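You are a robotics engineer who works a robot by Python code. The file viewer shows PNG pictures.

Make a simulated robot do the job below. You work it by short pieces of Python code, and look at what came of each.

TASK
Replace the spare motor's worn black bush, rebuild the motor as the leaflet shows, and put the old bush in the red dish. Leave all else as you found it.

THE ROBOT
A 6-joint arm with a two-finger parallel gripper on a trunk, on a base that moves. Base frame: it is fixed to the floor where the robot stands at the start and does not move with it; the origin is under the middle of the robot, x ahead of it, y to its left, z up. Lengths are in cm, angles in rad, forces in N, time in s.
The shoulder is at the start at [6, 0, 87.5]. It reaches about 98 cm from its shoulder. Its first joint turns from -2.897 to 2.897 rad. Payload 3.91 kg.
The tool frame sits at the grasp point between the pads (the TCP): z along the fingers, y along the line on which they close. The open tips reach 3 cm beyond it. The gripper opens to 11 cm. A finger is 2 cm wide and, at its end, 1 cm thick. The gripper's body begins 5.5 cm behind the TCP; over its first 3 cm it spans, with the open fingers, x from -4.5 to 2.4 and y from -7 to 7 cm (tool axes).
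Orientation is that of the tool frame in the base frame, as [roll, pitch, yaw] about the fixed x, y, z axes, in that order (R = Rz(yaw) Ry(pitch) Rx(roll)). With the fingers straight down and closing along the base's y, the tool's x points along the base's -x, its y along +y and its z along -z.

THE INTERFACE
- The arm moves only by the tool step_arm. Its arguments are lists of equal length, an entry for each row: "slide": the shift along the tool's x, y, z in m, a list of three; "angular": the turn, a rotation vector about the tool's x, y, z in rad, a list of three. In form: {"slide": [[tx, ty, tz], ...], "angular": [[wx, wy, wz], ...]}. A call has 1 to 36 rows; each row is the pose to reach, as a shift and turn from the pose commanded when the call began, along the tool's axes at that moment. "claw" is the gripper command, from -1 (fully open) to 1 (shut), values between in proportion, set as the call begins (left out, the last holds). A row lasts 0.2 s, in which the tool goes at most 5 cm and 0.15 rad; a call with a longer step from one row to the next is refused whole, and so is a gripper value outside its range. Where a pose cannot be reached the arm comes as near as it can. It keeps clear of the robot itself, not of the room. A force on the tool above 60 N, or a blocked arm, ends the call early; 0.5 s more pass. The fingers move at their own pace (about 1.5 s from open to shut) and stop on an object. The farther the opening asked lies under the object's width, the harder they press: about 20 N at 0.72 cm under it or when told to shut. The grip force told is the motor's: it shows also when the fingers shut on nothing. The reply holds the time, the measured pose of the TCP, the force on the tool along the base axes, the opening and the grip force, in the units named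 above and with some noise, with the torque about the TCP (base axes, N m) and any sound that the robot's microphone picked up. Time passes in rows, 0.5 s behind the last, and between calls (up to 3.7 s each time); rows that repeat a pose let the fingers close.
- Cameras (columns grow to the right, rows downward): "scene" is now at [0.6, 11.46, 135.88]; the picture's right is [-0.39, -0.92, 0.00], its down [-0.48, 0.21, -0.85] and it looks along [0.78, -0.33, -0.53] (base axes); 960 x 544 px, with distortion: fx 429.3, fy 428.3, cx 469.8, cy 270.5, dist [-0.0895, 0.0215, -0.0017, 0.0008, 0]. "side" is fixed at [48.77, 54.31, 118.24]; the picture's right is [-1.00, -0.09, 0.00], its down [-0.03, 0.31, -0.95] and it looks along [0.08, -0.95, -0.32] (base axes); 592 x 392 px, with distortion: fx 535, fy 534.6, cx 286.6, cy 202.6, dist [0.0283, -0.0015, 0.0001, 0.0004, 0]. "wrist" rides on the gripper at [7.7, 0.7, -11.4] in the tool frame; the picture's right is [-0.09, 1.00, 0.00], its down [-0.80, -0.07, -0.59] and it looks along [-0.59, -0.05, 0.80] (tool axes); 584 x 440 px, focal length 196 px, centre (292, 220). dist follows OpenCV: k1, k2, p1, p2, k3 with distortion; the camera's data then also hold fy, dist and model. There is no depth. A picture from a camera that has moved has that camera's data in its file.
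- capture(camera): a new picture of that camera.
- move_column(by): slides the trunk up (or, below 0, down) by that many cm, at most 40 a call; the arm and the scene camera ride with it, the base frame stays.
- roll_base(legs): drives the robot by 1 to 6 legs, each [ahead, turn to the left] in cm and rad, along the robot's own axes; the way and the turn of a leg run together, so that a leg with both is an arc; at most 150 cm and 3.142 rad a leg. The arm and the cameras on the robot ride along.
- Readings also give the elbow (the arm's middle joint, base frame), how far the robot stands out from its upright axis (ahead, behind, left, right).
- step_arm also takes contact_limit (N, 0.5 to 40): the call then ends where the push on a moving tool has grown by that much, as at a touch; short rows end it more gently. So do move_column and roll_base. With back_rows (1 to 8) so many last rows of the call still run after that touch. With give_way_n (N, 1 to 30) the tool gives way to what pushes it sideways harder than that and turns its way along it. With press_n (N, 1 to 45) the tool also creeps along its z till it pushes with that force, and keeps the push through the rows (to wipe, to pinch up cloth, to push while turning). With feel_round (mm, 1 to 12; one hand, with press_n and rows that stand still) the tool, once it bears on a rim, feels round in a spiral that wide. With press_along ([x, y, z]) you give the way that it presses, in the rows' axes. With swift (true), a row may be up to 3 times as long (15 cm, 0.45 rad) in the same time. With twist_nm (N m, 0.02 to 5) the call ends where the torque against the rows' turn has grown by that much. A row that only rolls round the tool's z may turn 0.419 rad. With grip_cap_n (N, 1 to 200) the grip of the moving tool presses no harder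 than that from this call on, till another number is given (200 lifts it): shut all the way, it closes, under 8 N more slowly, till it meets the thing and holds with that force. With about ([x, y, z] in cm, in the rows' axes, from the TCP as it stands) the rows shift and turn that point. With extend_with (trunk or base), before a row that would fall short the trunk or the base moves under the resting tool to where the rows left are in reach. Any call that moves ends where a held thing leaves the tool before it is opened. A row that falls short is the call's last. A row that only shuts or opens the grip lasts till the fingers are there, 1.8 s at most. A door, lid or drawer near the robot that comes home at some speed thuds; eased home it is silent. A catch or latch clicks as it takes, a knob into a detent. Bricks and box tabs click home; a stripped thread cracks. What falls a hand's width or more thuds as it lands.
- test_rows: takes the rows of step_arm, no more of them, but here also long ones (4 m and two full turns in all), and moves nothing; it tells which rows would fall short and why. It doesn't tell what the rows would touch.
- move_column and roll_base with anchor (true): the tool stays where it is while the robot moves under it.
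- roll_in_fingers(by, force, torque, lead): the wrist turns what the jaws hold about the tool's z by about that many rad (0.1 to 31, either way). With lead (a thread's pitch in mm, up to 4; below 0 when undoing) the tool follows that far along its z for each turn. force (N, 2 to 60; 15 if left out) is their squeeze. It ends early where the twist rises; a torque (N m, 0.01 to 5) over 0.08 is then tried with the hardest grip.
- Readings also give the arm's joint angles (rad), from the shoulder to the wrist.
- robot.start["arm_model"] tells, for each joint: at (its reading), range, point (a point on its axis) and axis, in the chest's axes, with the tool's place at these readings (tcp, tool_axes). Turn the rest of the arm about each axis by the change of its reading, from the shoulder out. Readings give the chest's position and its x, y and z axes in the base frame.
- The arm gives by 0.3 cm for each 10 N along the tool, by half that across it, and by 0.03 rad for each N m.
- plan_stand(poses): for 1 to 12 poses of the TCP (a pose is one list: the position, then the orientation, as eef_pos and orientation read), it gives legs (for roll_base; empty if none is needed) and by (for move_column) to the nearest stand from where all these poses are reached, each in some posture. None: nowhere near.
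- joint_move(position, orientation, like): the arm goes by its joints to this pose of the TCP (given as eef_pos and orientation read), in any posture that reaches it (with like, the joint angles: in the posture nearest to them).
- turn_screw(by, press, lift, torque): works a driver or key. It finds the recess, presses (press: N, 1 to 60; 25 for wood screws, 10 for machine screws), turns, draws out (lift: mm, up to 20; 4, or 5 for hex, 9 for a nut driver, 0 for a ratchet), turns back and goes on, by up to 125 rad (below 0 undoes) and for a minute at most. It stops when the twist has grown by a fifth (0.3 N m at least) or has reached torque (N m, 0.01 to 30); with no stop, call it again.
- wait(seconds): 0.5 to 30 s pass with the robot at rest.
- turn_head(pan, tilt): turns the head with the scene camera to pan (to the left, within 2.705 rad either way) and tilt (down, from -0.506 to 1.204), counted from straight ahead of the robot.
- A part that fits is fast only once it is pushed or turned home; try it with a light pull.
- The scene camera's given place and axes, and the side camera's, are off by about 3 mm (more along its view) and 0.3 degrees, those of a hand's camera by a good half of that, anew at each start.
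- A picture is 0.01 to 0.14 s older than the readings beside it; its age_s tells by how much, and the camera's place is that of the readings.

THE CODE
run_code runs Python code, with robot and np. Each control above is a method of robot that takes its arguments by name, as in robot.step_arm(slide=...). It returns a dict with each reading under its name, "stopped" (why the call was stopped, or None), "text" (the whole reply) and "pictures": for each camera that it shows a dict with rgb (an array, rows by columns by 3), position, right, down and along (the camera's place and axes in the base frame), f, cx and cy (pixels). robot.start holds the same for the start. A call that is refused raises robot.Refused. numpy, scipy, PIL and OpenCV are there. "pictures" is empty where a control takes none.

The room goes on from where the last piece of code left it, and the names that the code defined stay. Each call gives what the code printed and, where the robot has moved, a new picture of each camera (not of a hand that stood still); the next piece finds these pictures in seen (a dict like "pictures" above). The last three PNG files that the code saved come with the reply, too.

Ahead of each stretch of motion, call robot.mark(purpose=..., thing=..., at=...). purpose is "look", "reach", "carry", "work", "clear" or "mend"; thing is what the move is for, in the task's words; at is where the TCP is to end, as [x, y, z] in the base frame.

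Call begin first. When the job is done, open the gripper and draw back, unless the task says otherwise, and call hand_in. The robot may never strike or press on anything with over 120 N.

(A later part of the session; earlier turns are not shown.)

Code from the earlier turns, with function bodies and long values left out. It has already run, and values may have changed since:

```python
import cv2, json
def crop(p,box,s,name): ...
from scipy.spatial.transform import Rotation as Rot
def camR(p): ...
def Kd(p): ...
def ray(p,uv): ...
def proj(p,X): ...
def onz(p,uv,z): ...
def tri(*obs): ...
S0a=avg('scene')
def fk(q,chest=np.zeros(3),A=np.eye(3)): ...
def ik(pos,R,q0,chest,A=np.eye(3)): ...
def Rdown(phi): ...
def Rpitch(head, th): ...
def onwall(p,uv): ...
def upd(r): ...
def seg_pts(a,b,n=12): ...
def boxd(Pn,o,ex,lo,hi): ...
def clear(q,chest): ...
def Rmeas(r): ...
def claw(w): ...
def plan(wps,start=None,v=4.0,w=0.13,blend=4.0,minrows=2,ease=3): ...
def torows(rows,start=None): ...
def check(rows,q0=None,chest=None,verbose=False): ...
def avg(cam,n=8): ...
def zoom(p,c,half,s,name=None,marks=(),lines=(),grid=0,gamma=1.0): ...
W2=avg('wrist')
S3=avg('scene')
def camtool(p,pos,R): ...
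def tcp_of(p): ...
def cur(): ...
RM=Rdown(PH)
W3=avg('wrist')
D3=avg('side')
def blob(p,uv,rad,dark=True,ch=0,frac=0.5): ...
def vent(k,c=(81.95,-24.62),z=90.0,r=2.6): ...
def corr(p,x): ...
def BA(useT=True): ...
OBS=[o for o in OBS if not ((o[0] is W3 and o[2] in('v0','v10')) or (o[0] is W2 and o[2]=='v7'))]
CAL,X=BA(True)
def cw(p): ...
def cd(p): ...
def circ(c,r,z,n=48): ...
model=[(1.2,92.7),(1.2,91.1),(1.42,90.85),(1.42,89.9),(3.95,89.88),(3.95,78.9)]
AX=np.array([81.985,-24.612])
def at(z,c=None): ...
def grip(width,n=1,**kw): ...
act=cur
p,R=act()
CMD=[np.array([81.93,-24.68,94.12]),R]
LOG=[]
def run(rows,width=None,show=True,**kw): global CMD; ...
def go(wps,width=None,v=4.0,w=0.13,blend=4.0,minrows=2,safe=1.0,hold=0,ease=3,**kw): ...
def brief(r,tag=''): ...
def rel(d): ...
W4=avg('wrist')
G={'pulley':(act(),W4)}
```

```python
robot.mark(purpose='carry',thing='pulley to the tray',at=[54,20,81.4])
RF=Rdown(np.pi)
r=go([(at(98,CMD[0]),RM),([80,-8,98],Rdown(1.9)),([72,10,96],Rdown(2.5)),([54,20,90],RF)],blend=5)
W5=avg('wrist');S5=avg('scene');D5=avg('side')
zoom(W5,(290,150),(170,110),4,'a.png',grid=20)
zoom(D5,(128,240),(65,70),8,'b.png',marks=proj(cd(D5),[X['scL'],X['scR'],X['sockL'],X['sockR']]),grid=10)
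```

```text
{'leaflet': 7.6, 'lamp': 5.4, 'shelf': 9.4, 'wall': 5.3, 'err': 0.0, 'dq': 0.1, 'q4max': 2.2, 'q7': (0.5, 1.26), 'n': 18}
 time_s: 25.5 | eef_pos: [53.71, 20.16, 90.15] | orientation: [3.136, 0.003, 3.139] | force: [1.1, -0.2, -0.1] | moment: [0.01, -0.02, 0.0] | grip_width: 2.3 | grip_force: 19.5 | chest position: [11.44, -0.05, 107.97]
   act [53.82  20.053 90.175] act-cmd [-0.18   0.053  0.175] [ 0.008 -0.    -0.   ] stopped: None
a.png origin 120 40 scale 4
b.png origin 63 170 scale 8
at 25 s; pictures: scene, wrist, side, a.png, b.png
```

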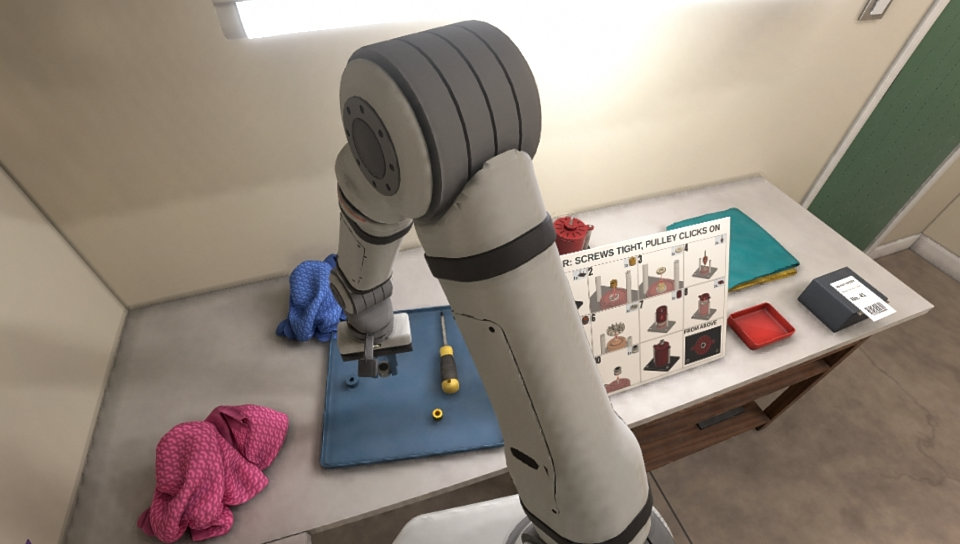

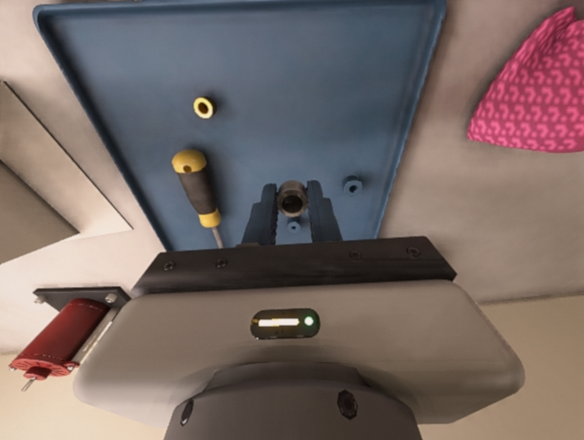

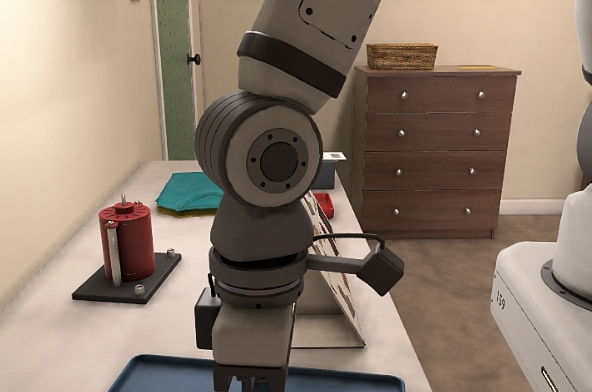

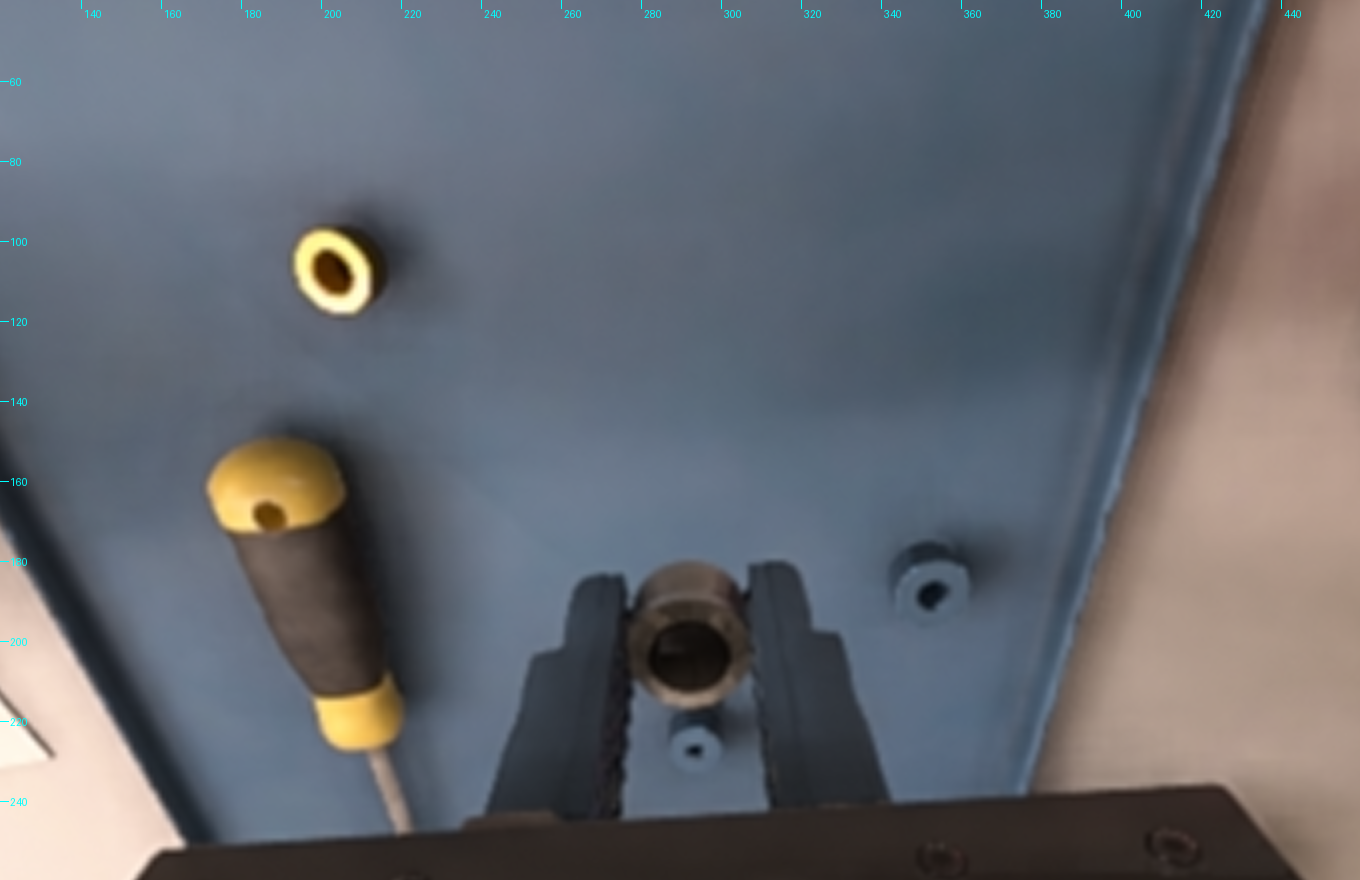

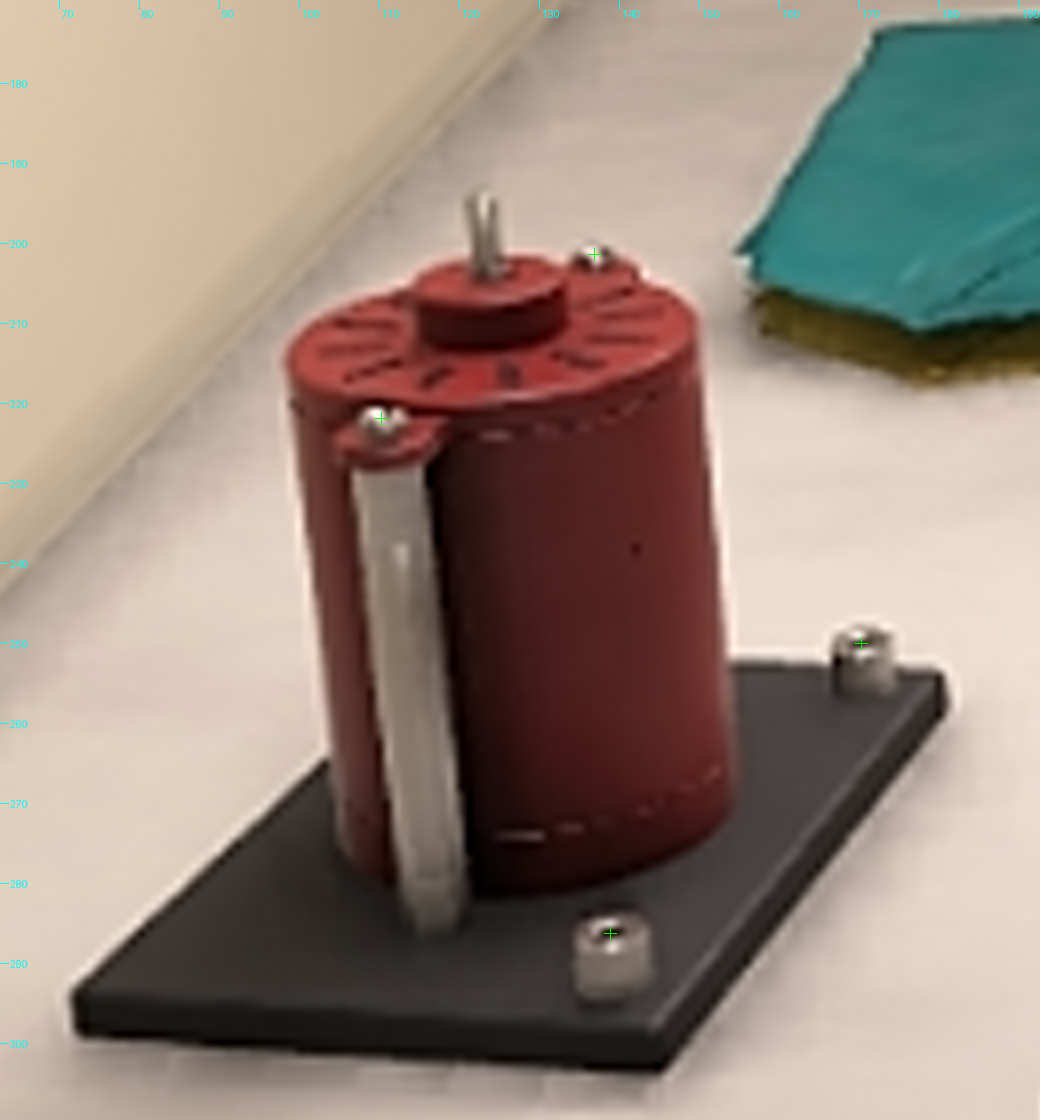

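```python
r=go([([54,20,82.6],RF)],v=2.5)
W6=avg('wrist')
r=go([([54,20,80.9],RF)],v=0.2,ease=1,contact_limit=3)
zoom(W6,(290,170),(200,130),3,'a.png',grid=20)
```

```text
{'leaflet': 14.4, 'lamp': 8.4, 'shelf': 10.9, 'wall': 33.6, 'err': 0.0, 'dq': 0.05, 'q4max': 2.2, 'q7': (0.5, 0.5), 'n': 6}
 time_s: 27.3 | eef_pos: [53.98, 20.05, 82.8] | orientation: [3.136, 0.002, 3.137] | force: [0.0, -0.4, 0.1] | moment: [-0.01, 0.0, 0.0] | grip_width: 2.3 | grip_force: 20.0 | chest position: [11.45, -0.05, 107.97]
   act [54.15  19.968 82.743] act-cmd [ 0.15  -0.032  0.143] [ 0.006 -0.001 -0.001] stopped: None
{'leaflet': 14.4, 'lamp': 7.7, 'shelf': 10.6, 'wall': 33.6, 'err': 0.0, 'dq': 0.0, 'q4max': 2.19, 'q7': (0.5, 0.5), 'n': 10}
 time_s: 29.7 | eef_pos: [53.83, 20.09, 81.38] | orientation: [3.136, 0.002, 3.137] | force: [-1.4, 1.0, 1.2] | moment: [-0.02, -0.03, 0.04] | grip_width: 2.3 | grip_force: 20.0 | chest position: [11.45, -0.05, 107.97] | stopped in row 10: the force on the tool changed by as much as was asked; the commanded pose now lies on the row's line, as far along as the tool got
   act [53.933 20.051 81.381] act-cmd [-0.067  0.051  0.481] [ 0.006 -0.002 -0.   ] stopped: stopped in row 10: the force on the tool changed by as much as was asked; the commanded pose now lies on the row's line, as far along as the tool got
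   (command reset to the measured pose)
a.png origin 90 40 scale 3
at 30 s; pictures: scene, wrist, side, a.png
```

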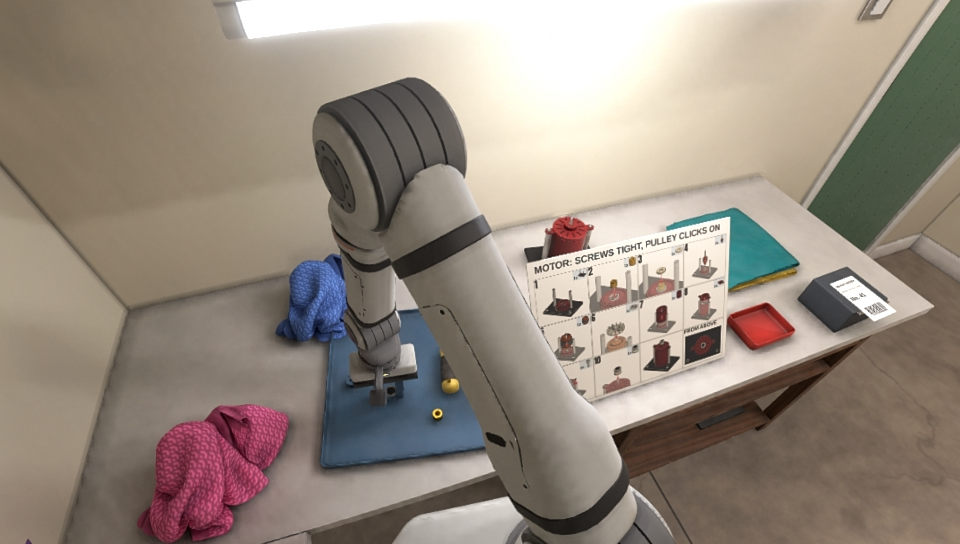

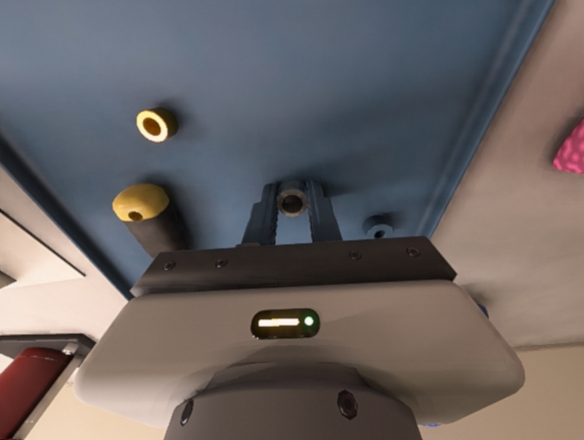

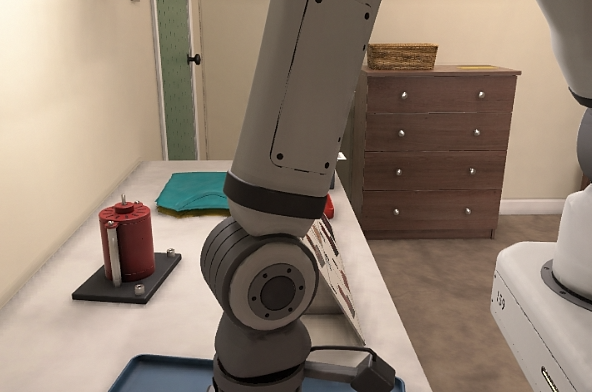

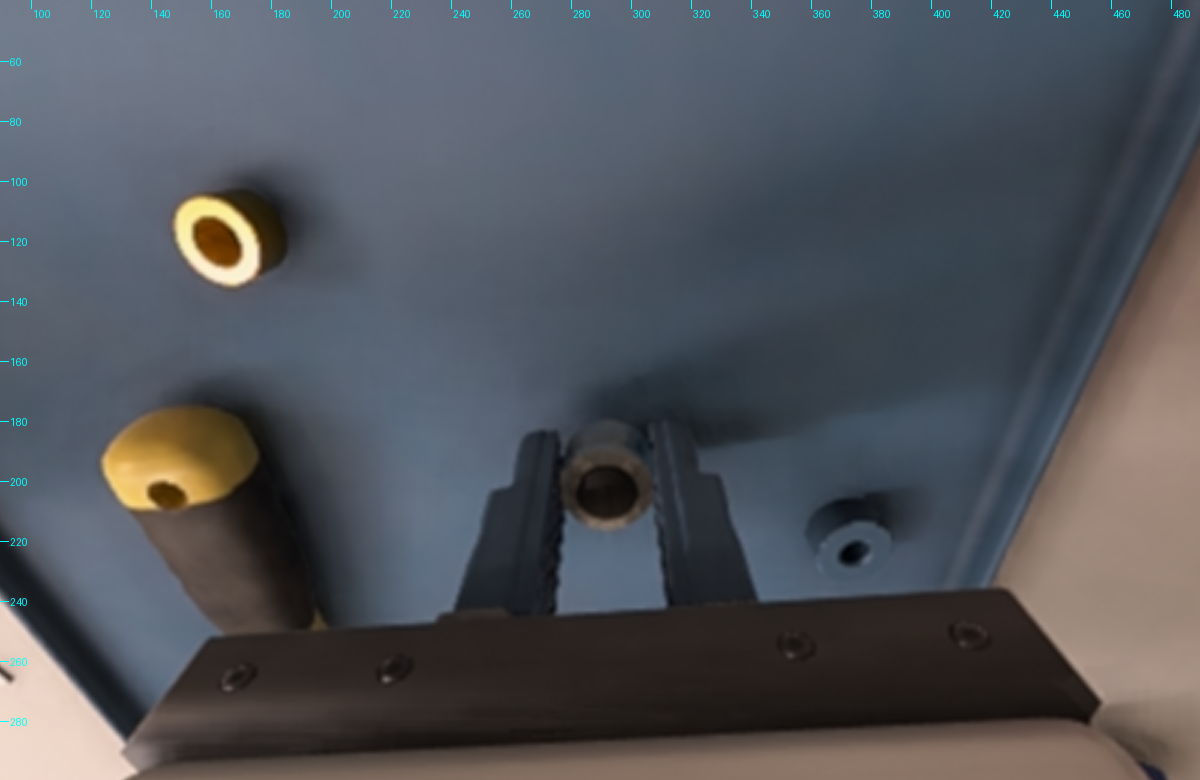

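```python
CMD=[np.array([54,20,81.33]),RF]
def run(rows,width=None,show=True,**kw):
    global CMD
    for i in range(0,len(rows),36):
        c0=CMD;chunk=rows[i:i+36];a=torows(chunk,CMD)
        if width is not None: a['claw']=claw(width)
        r=upd(robot.step_arm(**a,**kw));CMD=list(chunk[-1])
        if r['stopped']: break
    p,R=act();e=(p-CMD[0],Rot.from_matrix(R@CMD[1].T).as_rotvec())
    if show:
        brief(r);print('   act',p,'act-cmd',e[0],e[1])
    pm=(p+np.array(r['eef_pos']))/2
    if r['stopped'] and "row's line" in r['stopped'] and not any(k in kw for k in ('press_n','give_way_n')):
        allr=[c0]+list(chunk);best=None
        for (pa,Ra),(pb,Rb) in zip(allr[:-1],allr[1:]):
            for t in np.linspace(0,1,41):
                pp=pa+(pb-pa)*t;RR=Ra@Rot.from_rotvec(t*Rot.from_matrix(Ra.T@Rb).as_rotvec()).as_matrix()
                d=np.linalg.norm(pp-pm)+10*Rot.from_matrix(RR.T@R).magnitude()
                if best is None or d<best[0]: best=(d,pp,RR)
        CMD=[best[1],best[2]];print('   cmd on line',CMD[0])
    elif r['stopped'] or any(k in kw for k in ('press_n','give_way_n')):
        CMD=[pm,R];print('   (command reset to the measured pose)',r['stopped'])
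    else: LOG.append(np.r_[e[0],e[1],np.array(r['eef_pos'])-p])
    return r
W7=avg('wrist');G['pulley_park']=(act(),W7)
def col(p,uv,rad,**k): return blob(p,uv,rad,**k)
new=[(W5,'w','bush',col(W5,(202.5,107.5),7)),(W6,'w','bush',col(W6,(162.3,120),9)),(W7,'w','bush',col(W7,(151.5,124),9)),
     (W5,'w','big',col(W5,(352.7,188),5.5)),(W6,'w','big',col(W6,(374,223.5),7)),(W5,'w','sm1',col(W5,(293.3,227),4)),
     (W5,'w','hole',col(W5,(187,168.5),5)),(W6,'w','hole',col(W6,(145.3,204.3),7))]
for o in new: print(o[2],o[3])
zoom(S0a,(310,385),(85,62),8,'a.png',grid=10)
zoom(S3,(410,365),(75,62),9,'b.png',grid=10)
```

```text
bush [202.735 107.62 ]
bush [161.983 120.067]
bush [151.501 126.148]
big [352.435 188.203]
big [373.757 223.929]
sm1 [293.211 227.238]
hole [187.513 170.633]
hole [145.687 207.202]
a.png origin 225 323 scale 8
b.png origin 335 303 scale 9
at 30 s; pictures: a.png, b.png
```

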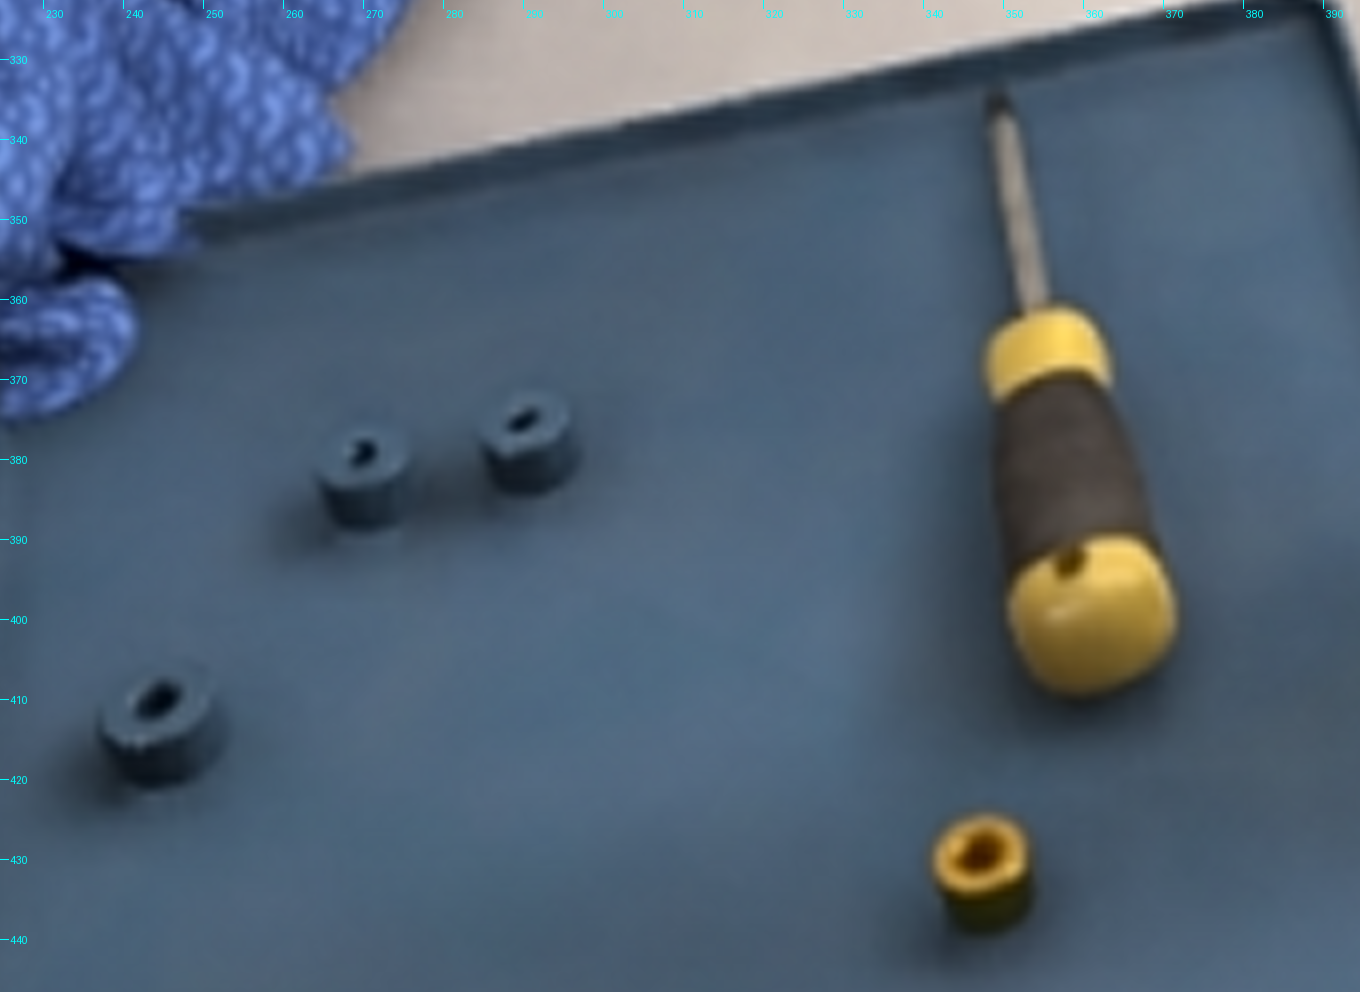

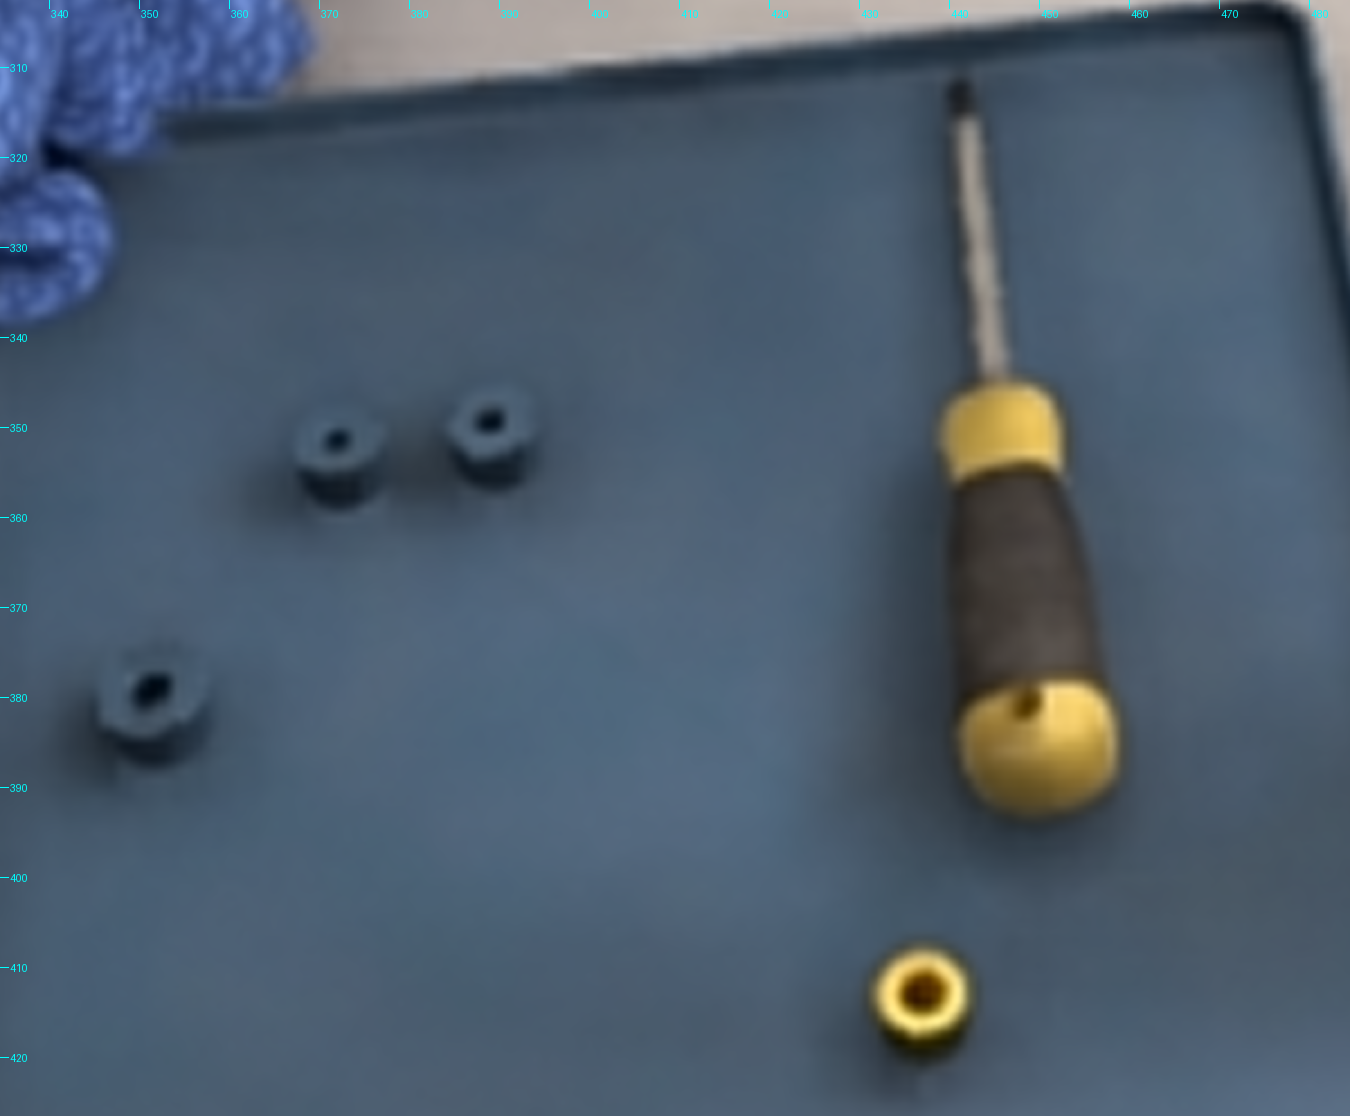

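```python
OBS+=[(p_,c_,n_,uv,0.4) for p_,c_,n_,uv in new if n_!='hole']
OBS+=[(W5,'w','hole',(187,168.5),0.5),(W6,'w','hole',(145.3,204.3),0.6)]
OBS+=[(S3,'s','bush',(437.0,412.7),0.3),(S3,'s','big',(351.5,378.9),0.3),(S3,'s','sm1',(389.1,349.2),0.3),(S3,'s','sm2',(372.1,351.3),0.3),(S3,'s','hole',(448.7,380.4),0.4),(S3,'s','tip',(441.2,311.0),0.6),(S3,'s','pul',(571.3,216.7),0.5),(S3,'s','scL',(548.3,229.7),0.6),(S3,'s','scR',(589.8,225.8),0.6)]
OBS+=[(S0a,'s','bush',(347.3,429.2),0.5),(S0a,'s','big',(244.4,409.9),0.5),(S0a,'s','sm1',(289.9,375.0),0.5),(S0a,'s','sm2',(270.0,379.1),0.5),(S0a,'s','hole',(358.3,392.6),0.5),(S0a,'s','tip',(349.0,333.3),0.6)]
CAL,X=BA(True);print(CAL)
def cs(p): return corr(p,CAL['s'])
for z in (79.2,79.6,79.9): print(z,'tip',onz(cs(S3),(441.2,311),z),onz(cs(S0a),(349,333.3),z))
print('shaft root',tri((cs(S3),(444.8,344.5)),(cw(W5),(213.7,227))),'rear',onz(cs(S3),(450,391),79.9),onz(cw(W5),(188,149),79.9))
print('knob sides',[onz(cs(S3),uv,79.9) for uv in [(441,385),(458.7,385)]],'barrel',[onz(cs(S3),uv,79.9) for uv in [(440,370),(456,370),(440.3,356),(452.5,355)]])
print('rim top outer',[onz(cs(S3),uv,79.3) for uv in [(400,310),(441,305.8)]],'rim foot',[onz(cs(S3),uv,78.35) for uv in [(400,313.7),(441,309.6)]])
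def line(a,b,n=40): return np.linspace(a,b,n)
```

```text
rms 0.8494485569429189 w [-0.03  -0.121 -0.092  0.    -0.001 -0.004] [0.04  0.04  0.071 0.002 0.002 0.002] d [-0.144 -0.055  0.166  0.001 -0.002  0.001]
big [57.896 27.242 79.82 ] [0.135 0.074 0.19 ]
bush [47.877 11.918 79.616] [0.039 0.056 0.117]
hole [53.153  8.857 81.301] [0.068 0.071 0.122]
pul [ 81.996 -24.592  92.904] [0.019 0.022 0.069]
scL [ 82.281 -19.621  89.794] [0.027 0.023 0.077]
scR [ 81.741 -29.604  89.795] [0.035 0.025 0.077]
sm1 [63.587 19.503 79.532] [0.261 0.046 0.329]
sm2 [63.646 22.957 79.748] [0.304 0.085 0.375]
sockL [ 77.893 -17.405  80.267] [0.032 0.03  0.096]
sockR [ 77.2   -31.366  80.264] [0.044 0.035 0.097]
tip [71.976  7.392 78.981] [0.593 0.108 0.582]
{'w': array([-0.03 , -0.121, -0.092,  0.   , -0.001, -0.004]), 'd': array([-0.144, -0.055,  0.166,  0.001, -0.002,  0.001]), 's': array([-0.073, -0.034,  0.506, -0.001,  0.002, -0.003])}
79.2 tip [71.803  7.384 79.2  ] [71.699  7.428 79.2  ]
79.6 tip [71.484  7.416 79.6  ] [71.198  7.456 79.6  ]
79.9 tip [71.244  7.44  79.9  ] [70.823  7.477 79.9  ]
shaft root (array([62.686,  8.041, 79.299]), [0.06, 0.06]) rear [51.674  8.843 79.9  ] [51.415  9.091 79.9  ]
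knob sides [array([53.268, 10.318, 79.9  ]), array([52.609,  6.99 , 79.9  ])] barrel [array([56.577,  9.993, 79.9  ]), array([55.965,  6.905, 79.9  ]), array([59.775,  9.431, 79.9  ]), array([59.531,  6.975, 79.9  ])]
rim top outer [array([73.78 , 16.354, 79.3  ]), array([73.208,  7.204, 79.3  ])] rim foot [array([73.502, 16.489, 78.35 ]), array([72.891,  7.297, 78.35 ])]
at 30 s; pictures: none, as the robot has not moved
```

```python
robot.mark(purpose='clear',thing='pulley',at=[54,20,85.5])
r=grip(4.2)
robot.mark(purpose='reach',thing='screwdriver handle',at=[53.6,8.67,81.5])
HD=-0.068;RD=Rdown(np.pi+HD)
r=go([([54,20,86.5],RF),([53.7,8.67,86.5],RD)],width=5.4,v=3,blend=2.5)
W8=avg('wrist')
zoom(W8,(292,190),(70,65),8,'a.png',grid=10,marks=proj(cw(W8),[[x,8.85-0.068*(x-51.1),80.0] for x in (51,52,53,54,55,56,57,58)]))
```

```text
time_s: 30.5 | eef_pos: [53.99, 19.98, 81.48] | orientation: [3.136, 0.002, 3.137] | force: [-0.9, -0.1, 0.6] | mean force: [0.15, 0.72, 0.76] | moment: [0.03, -0.01, -0.01] | grip_width: 4.21 | grip_force: 0.1 | chest position: [11.45, -0.05, 107.97]
   at [53.929 20.007 81.379]
{'leaflet': 3.2, 'lamp': 8.2, 'shelf': 10.8, 'wall': 33.6, 'err': 0.0, 'dq': 0.07, 'q4max': 2.33, 'q7': (0.3, 0.5), 'n': 8}
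 time_s: 32.5 | eef_pos: [53.85, 8.41, 86.38] | orientation: [3.141, 0.0, 3.078] | force: [0.0, -0.2, -0.4] | moment: [0.04, 0.0, 0.03] | grip_width: 5.37 | grip_force: 0.1 | chest position: [11.46, -0.06, 107.97]
   act [53.903  8.435 86.284] act-cmd [ 0.203 -0.235 -0.216] [-0.001 -0.     0.005]
a.png origin 222 125 scale 8
at 33 s; pictures: scene, wrist, side, a.png
```

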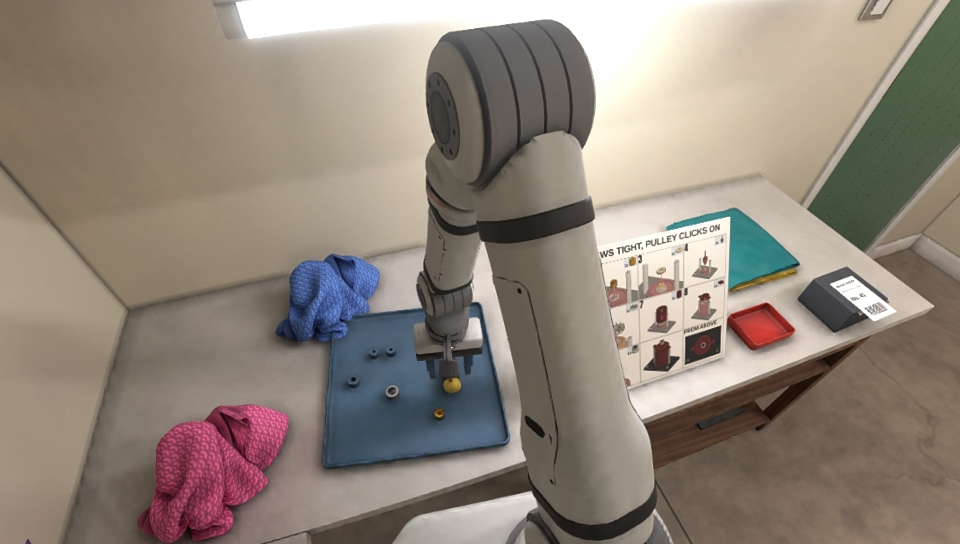

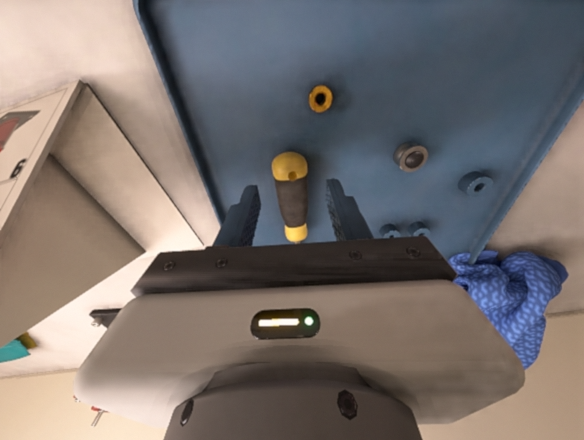

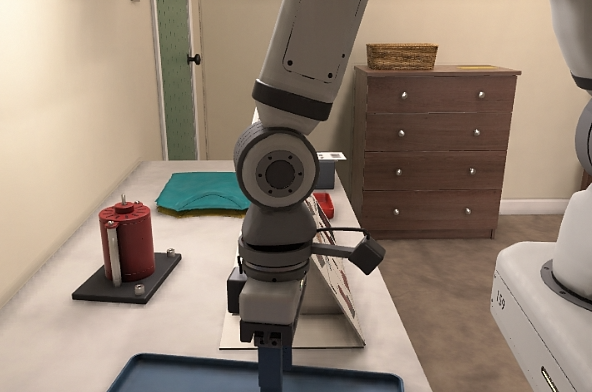

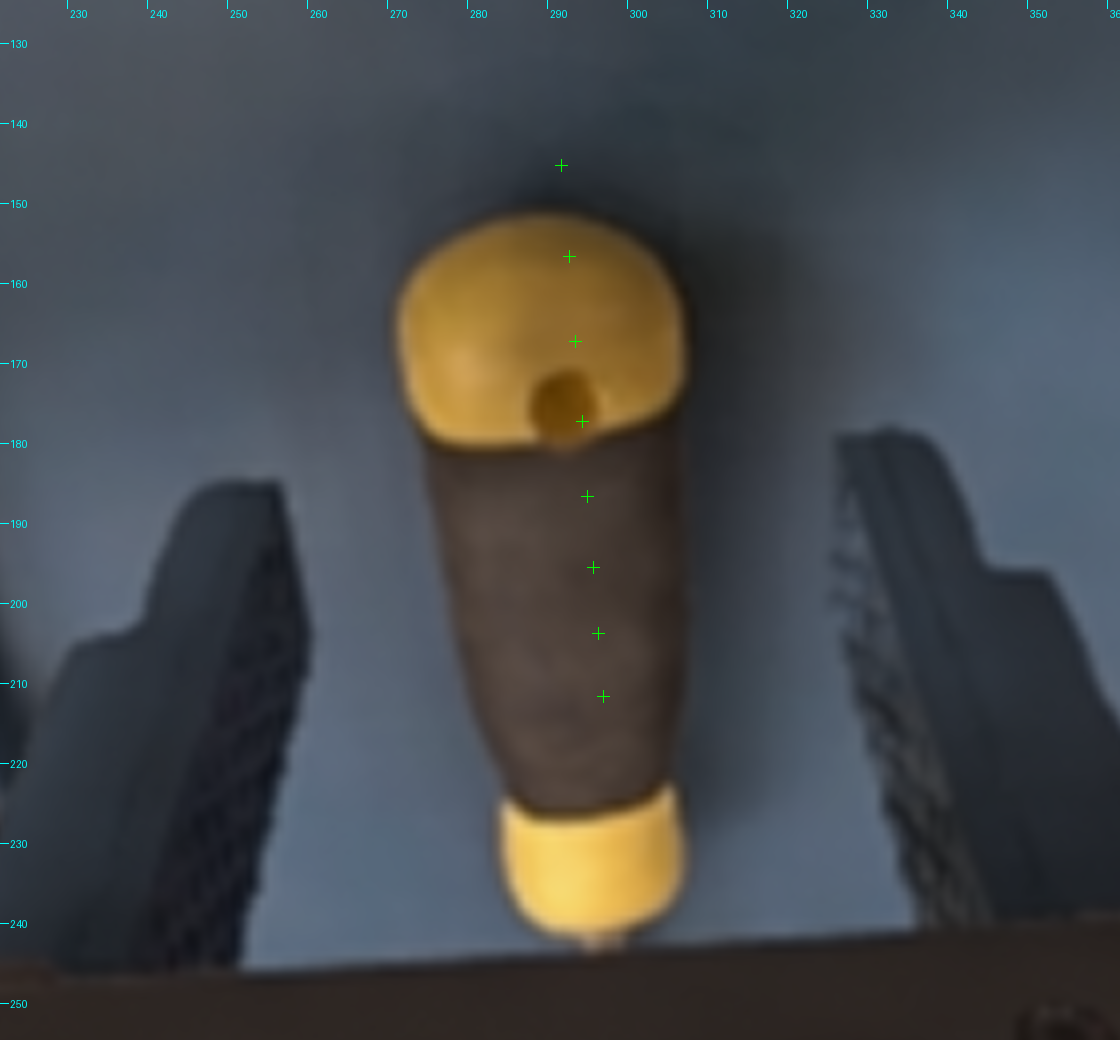

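```python
S6=avg('scene')
def shift(a,b,c,h):
    A=a['rgbf'].mean(2)[int(c[1]-h):int(c[1]+h),int(c[0]-h):int(c[0]+h)];B=b['rgbf'].mean(2)[int(c[1]-h):int(c[1]+h),int(c[0]-h):int(c[0]+h)]
    w=np.eye(2,3,dtype=np.float32)
    try: cc,w=cv2.findTransformECC(A.astype(np.float32),B.astype(np.float32),w,cv2.MOTION_TRANSLATION,(3,100,1e-5),None,3);return w[:,2],round(cc,3)
    except Exception as e: return None
for nm,c,h in [('dish',(761,326),35),('pink',(230,440),40),('blue',(320,290),30),('bush',(437,413),12),('big',(351,381),12),('sm',(381,352),16),('corner',(325,463),14),('corner2',(503,442),12)]:
    print(nm,shift(S3,S5,c,h),shift(S3,S6,c,h))
for u in [(271.2,166),(307.5,167),(274.7,181),(306.5,179),(276.5,195),(307.5,195),(279.5,208),(307.3,207),(284,223),(305,222),(289.5,151)]: print(u,onz(cw(W8),u,79.9))
print(onz(cw(W8),blob(W8,(320,98.5),7),79.62),onz(cw(W8),blob(W8,(478.5,187),6),79.82))
```

```text
dish (array([0.062, 0.021], dtype=float32), 0.999) (array([0.089, 0.001], dtype=float32), 0.999)
pink (array([0.138, 0.21 ], dtype=float32), 0.954) (array([0.041, 0.078], dtype=float32), 0.952)
blue (array([-0.803,  0.508], dtype=float32), 0.535) (array([ 0.141, -0.112], dtype=float32), 0.98)
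bush (array([ 0.106, -0.052], dtype=float32), 0.988) (array([-3.869, -1.386], dtype=float32), 0.131)
big (array([-0.972,  0.297], dtype=float32), 0.681) (array([ 1.479, -0.292], dtype=float32), 0.736)
sm (array([ 8.421, -4.573], dtype=float32), 0.561) (array([ 1.359, -0.179], dtype=float32), 0.896)
corner (array([-0.951, -0.378], dtype=float32), 0.909) (array([ 2.994, -0.861], dtype=float32), 0.964)
corner2 None (array([ 1.927, -1.321], dtype=float32), 0.98)
(271.2, 166) [52.608  6.668 79.9  ]
(307.5, 167) [53.205 10.015 79.9  ]
(274.7, 181) [54.151  6.688 79.9  ]
(306.5, 179) [54.399  9.795 79.9  ]
(276.5, 195) [55.713  6.56  79.9  ]
(307.5, 195) [56.181  9.712 79.9  ]
(279.5, 208) [57.326  6.57  79.9  ]
(307.3, 207) [57.637  9.543 79.9  ]
(284, 223) [59.402  6.7   79.9  ]
(305, 222) [59.609  9.079 79.9  ]
(289.5, 151) [51.491  8.576 79.9  ]
[47.916 11.546 79.62 ] [57.811 26.72  79.82 ]
at 33 s; pictures: none, as the robot has not moved
```

```python
r=go([([53.3,8.33,81.55],RD)],v=2.0)
r=grip(0,grip_cap_n=2)
W9=avg('wrist');zoom(W9,(292,195),(60,55),9,'a.png',grid=10)
```

```text
{'leaflet': 3.2, 'lamp': 7.0, 'shelf': 9.5, 'wall': 35.2, 'err': 0.0, 'dq': 0.05, 'q4max': 2.34, 'q7': (0.3, 0.3), 'n': 5}
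 time_s: 33.8 | eef_pos: [53.24, 8.51, 81.47] | orientation: [3.141, 0.0, 3.078] | force: [0.2, 1.0, 0.1] | moment: [0.04, 0.0, 0.03] | grip_width: 5.37 | grip_force: 0.2 | chest position: [11.46, -0.07, 107.97]
   act [53.246  8.391 81.482] act-cmd [-0.054  0.061 -0.068] [-0.001  0.001  0.004]
 time_s: 36.2 | eef_pos: [53.26, 8.54, 81.48] | orientation: [-3.141, -0.002, 3.078] | force: [-1.0, -0.6, -0.5] | mean force: [-0.08, 0.06, 0.05] | moment: [-0.04, 0.02, 0.0] | grip_width: 2.77 | grip_force: 3.6 | chest position: [11.45, -0.06, 107.97]
   at [53.26   8.425 81.492]
a.png origin 232 140 scale 9
at 36 s; pictures: scene, wrist, side, a.png
```

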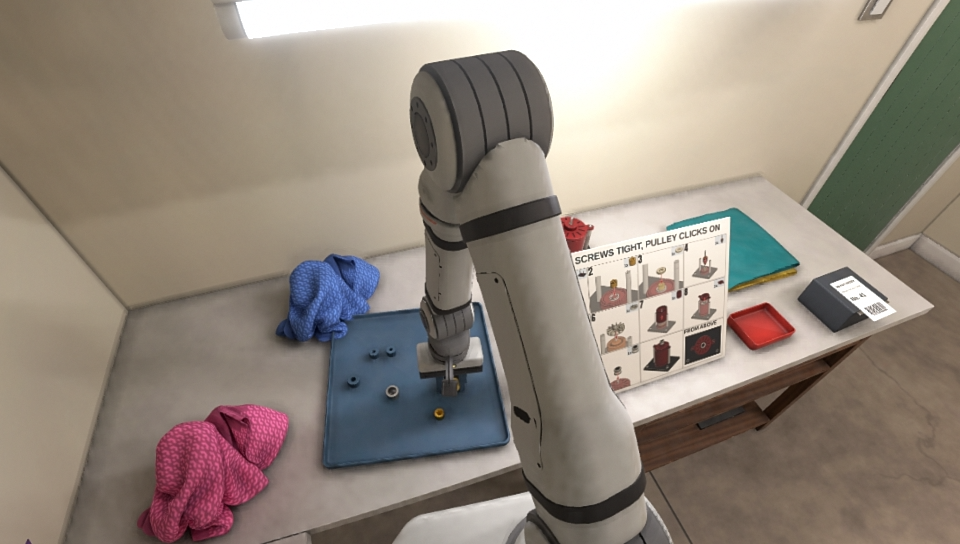

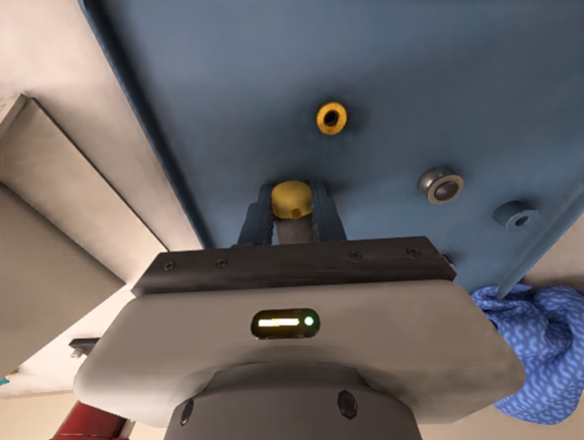

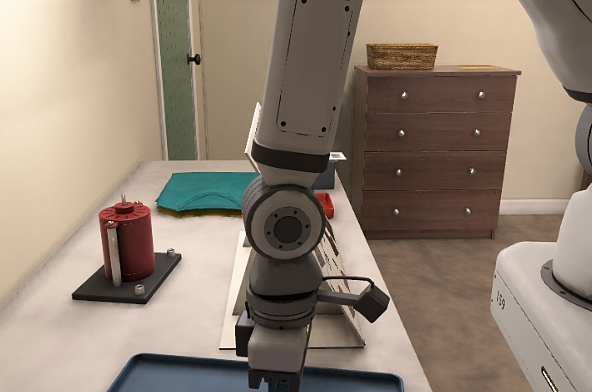

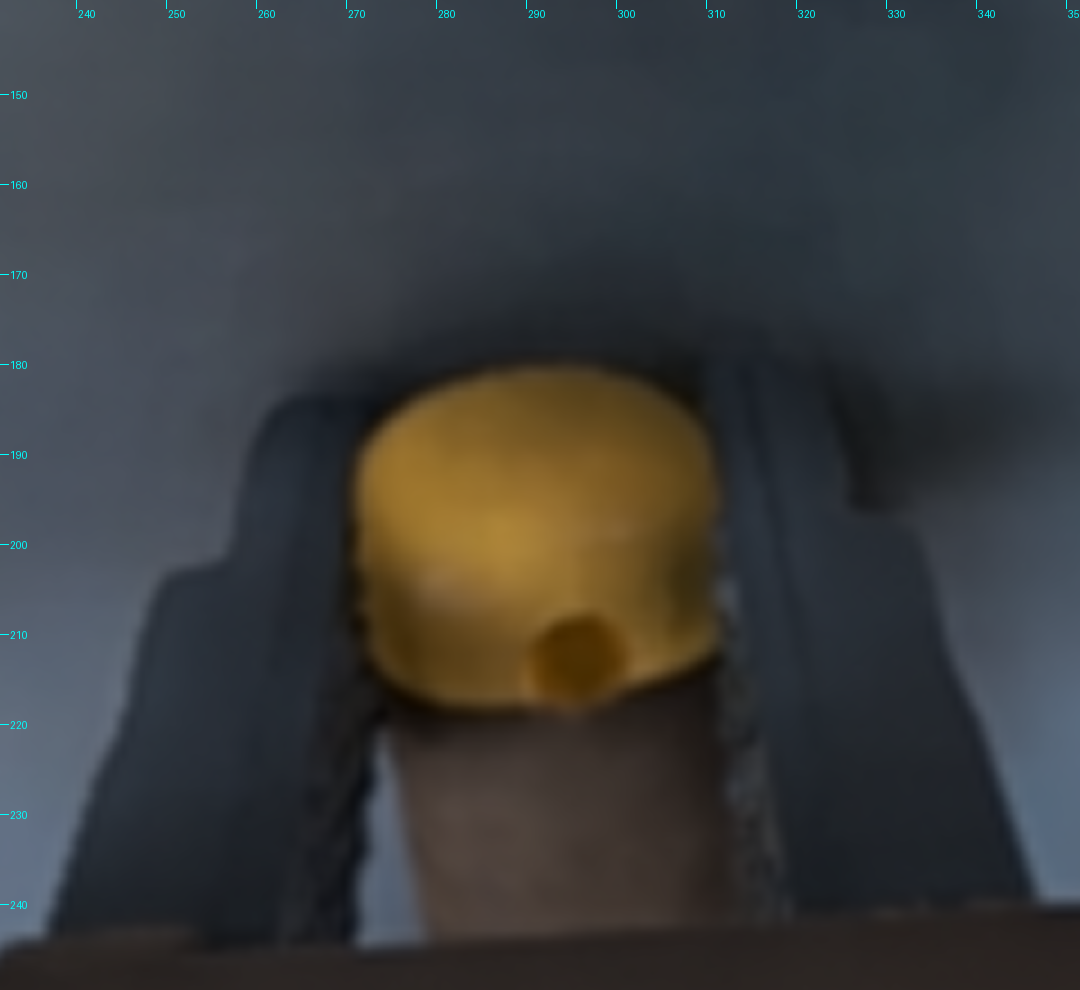

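```python
robot.mark(purpose='work',thing='stand the screwdriver up in the grip',at=[55.0,8.2,88.5])
U=np.array([np.cos(HD),np.sin(HD),0]);P0=CMD[0].copy();LD=18.7
def arc(al,R=RD): return (P0+U*LD*(1-np.cos(al))+np.array([0,0,LD*np.sin(al)]),R)
r=go([arc(a) for a in np.radians([6,12,18,24])],v=1.5)
D6=avg('side');W10=avg('wrist');S7=avg('scene')
zoom(D6,(230,340),(110,52),6,'a.png',grid=10)
zoom(W10,(292,195),(60,55),9,'b.png',grid=10)
```

```text
{'leaflet': 2.6, 'lamp': 7.3, 'shelf': 9.6, 'wall': 34.0, 'err': 0.0, 'dq': 0.04, 'q4max': 2.34, 'q7': (0.29, 0.3), 'n': 8}
 time_s: 37.4 | eef_pos: [53.47, 8.46, 83.23] | orientation: [-3.141, -0.005, 3.077] | force: [1.7, -0.1, 1.1] | moment: [0.01, -0.03, 0.01] | grip_width: 2.44 | grip_force: 2.4 | chest position: [11.46, -0.06, 107.98] | stopped in row 4: the held thing left the tool; the commanded pose is now the measured one
   act [53.445  8.462 83.363] act-cmd [-1.468  0.242 -5.793] [0.    0.005 0.006]
   (command reset to the measured pose) stopped in row 4: the held thing left the tool; the commanded pose is now the measured one
a.png origin 120 288 scale 6
b.png origin 232 140 scale 9
at 37 s; pictures: scene, wrist, side, a.png, b.png
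```

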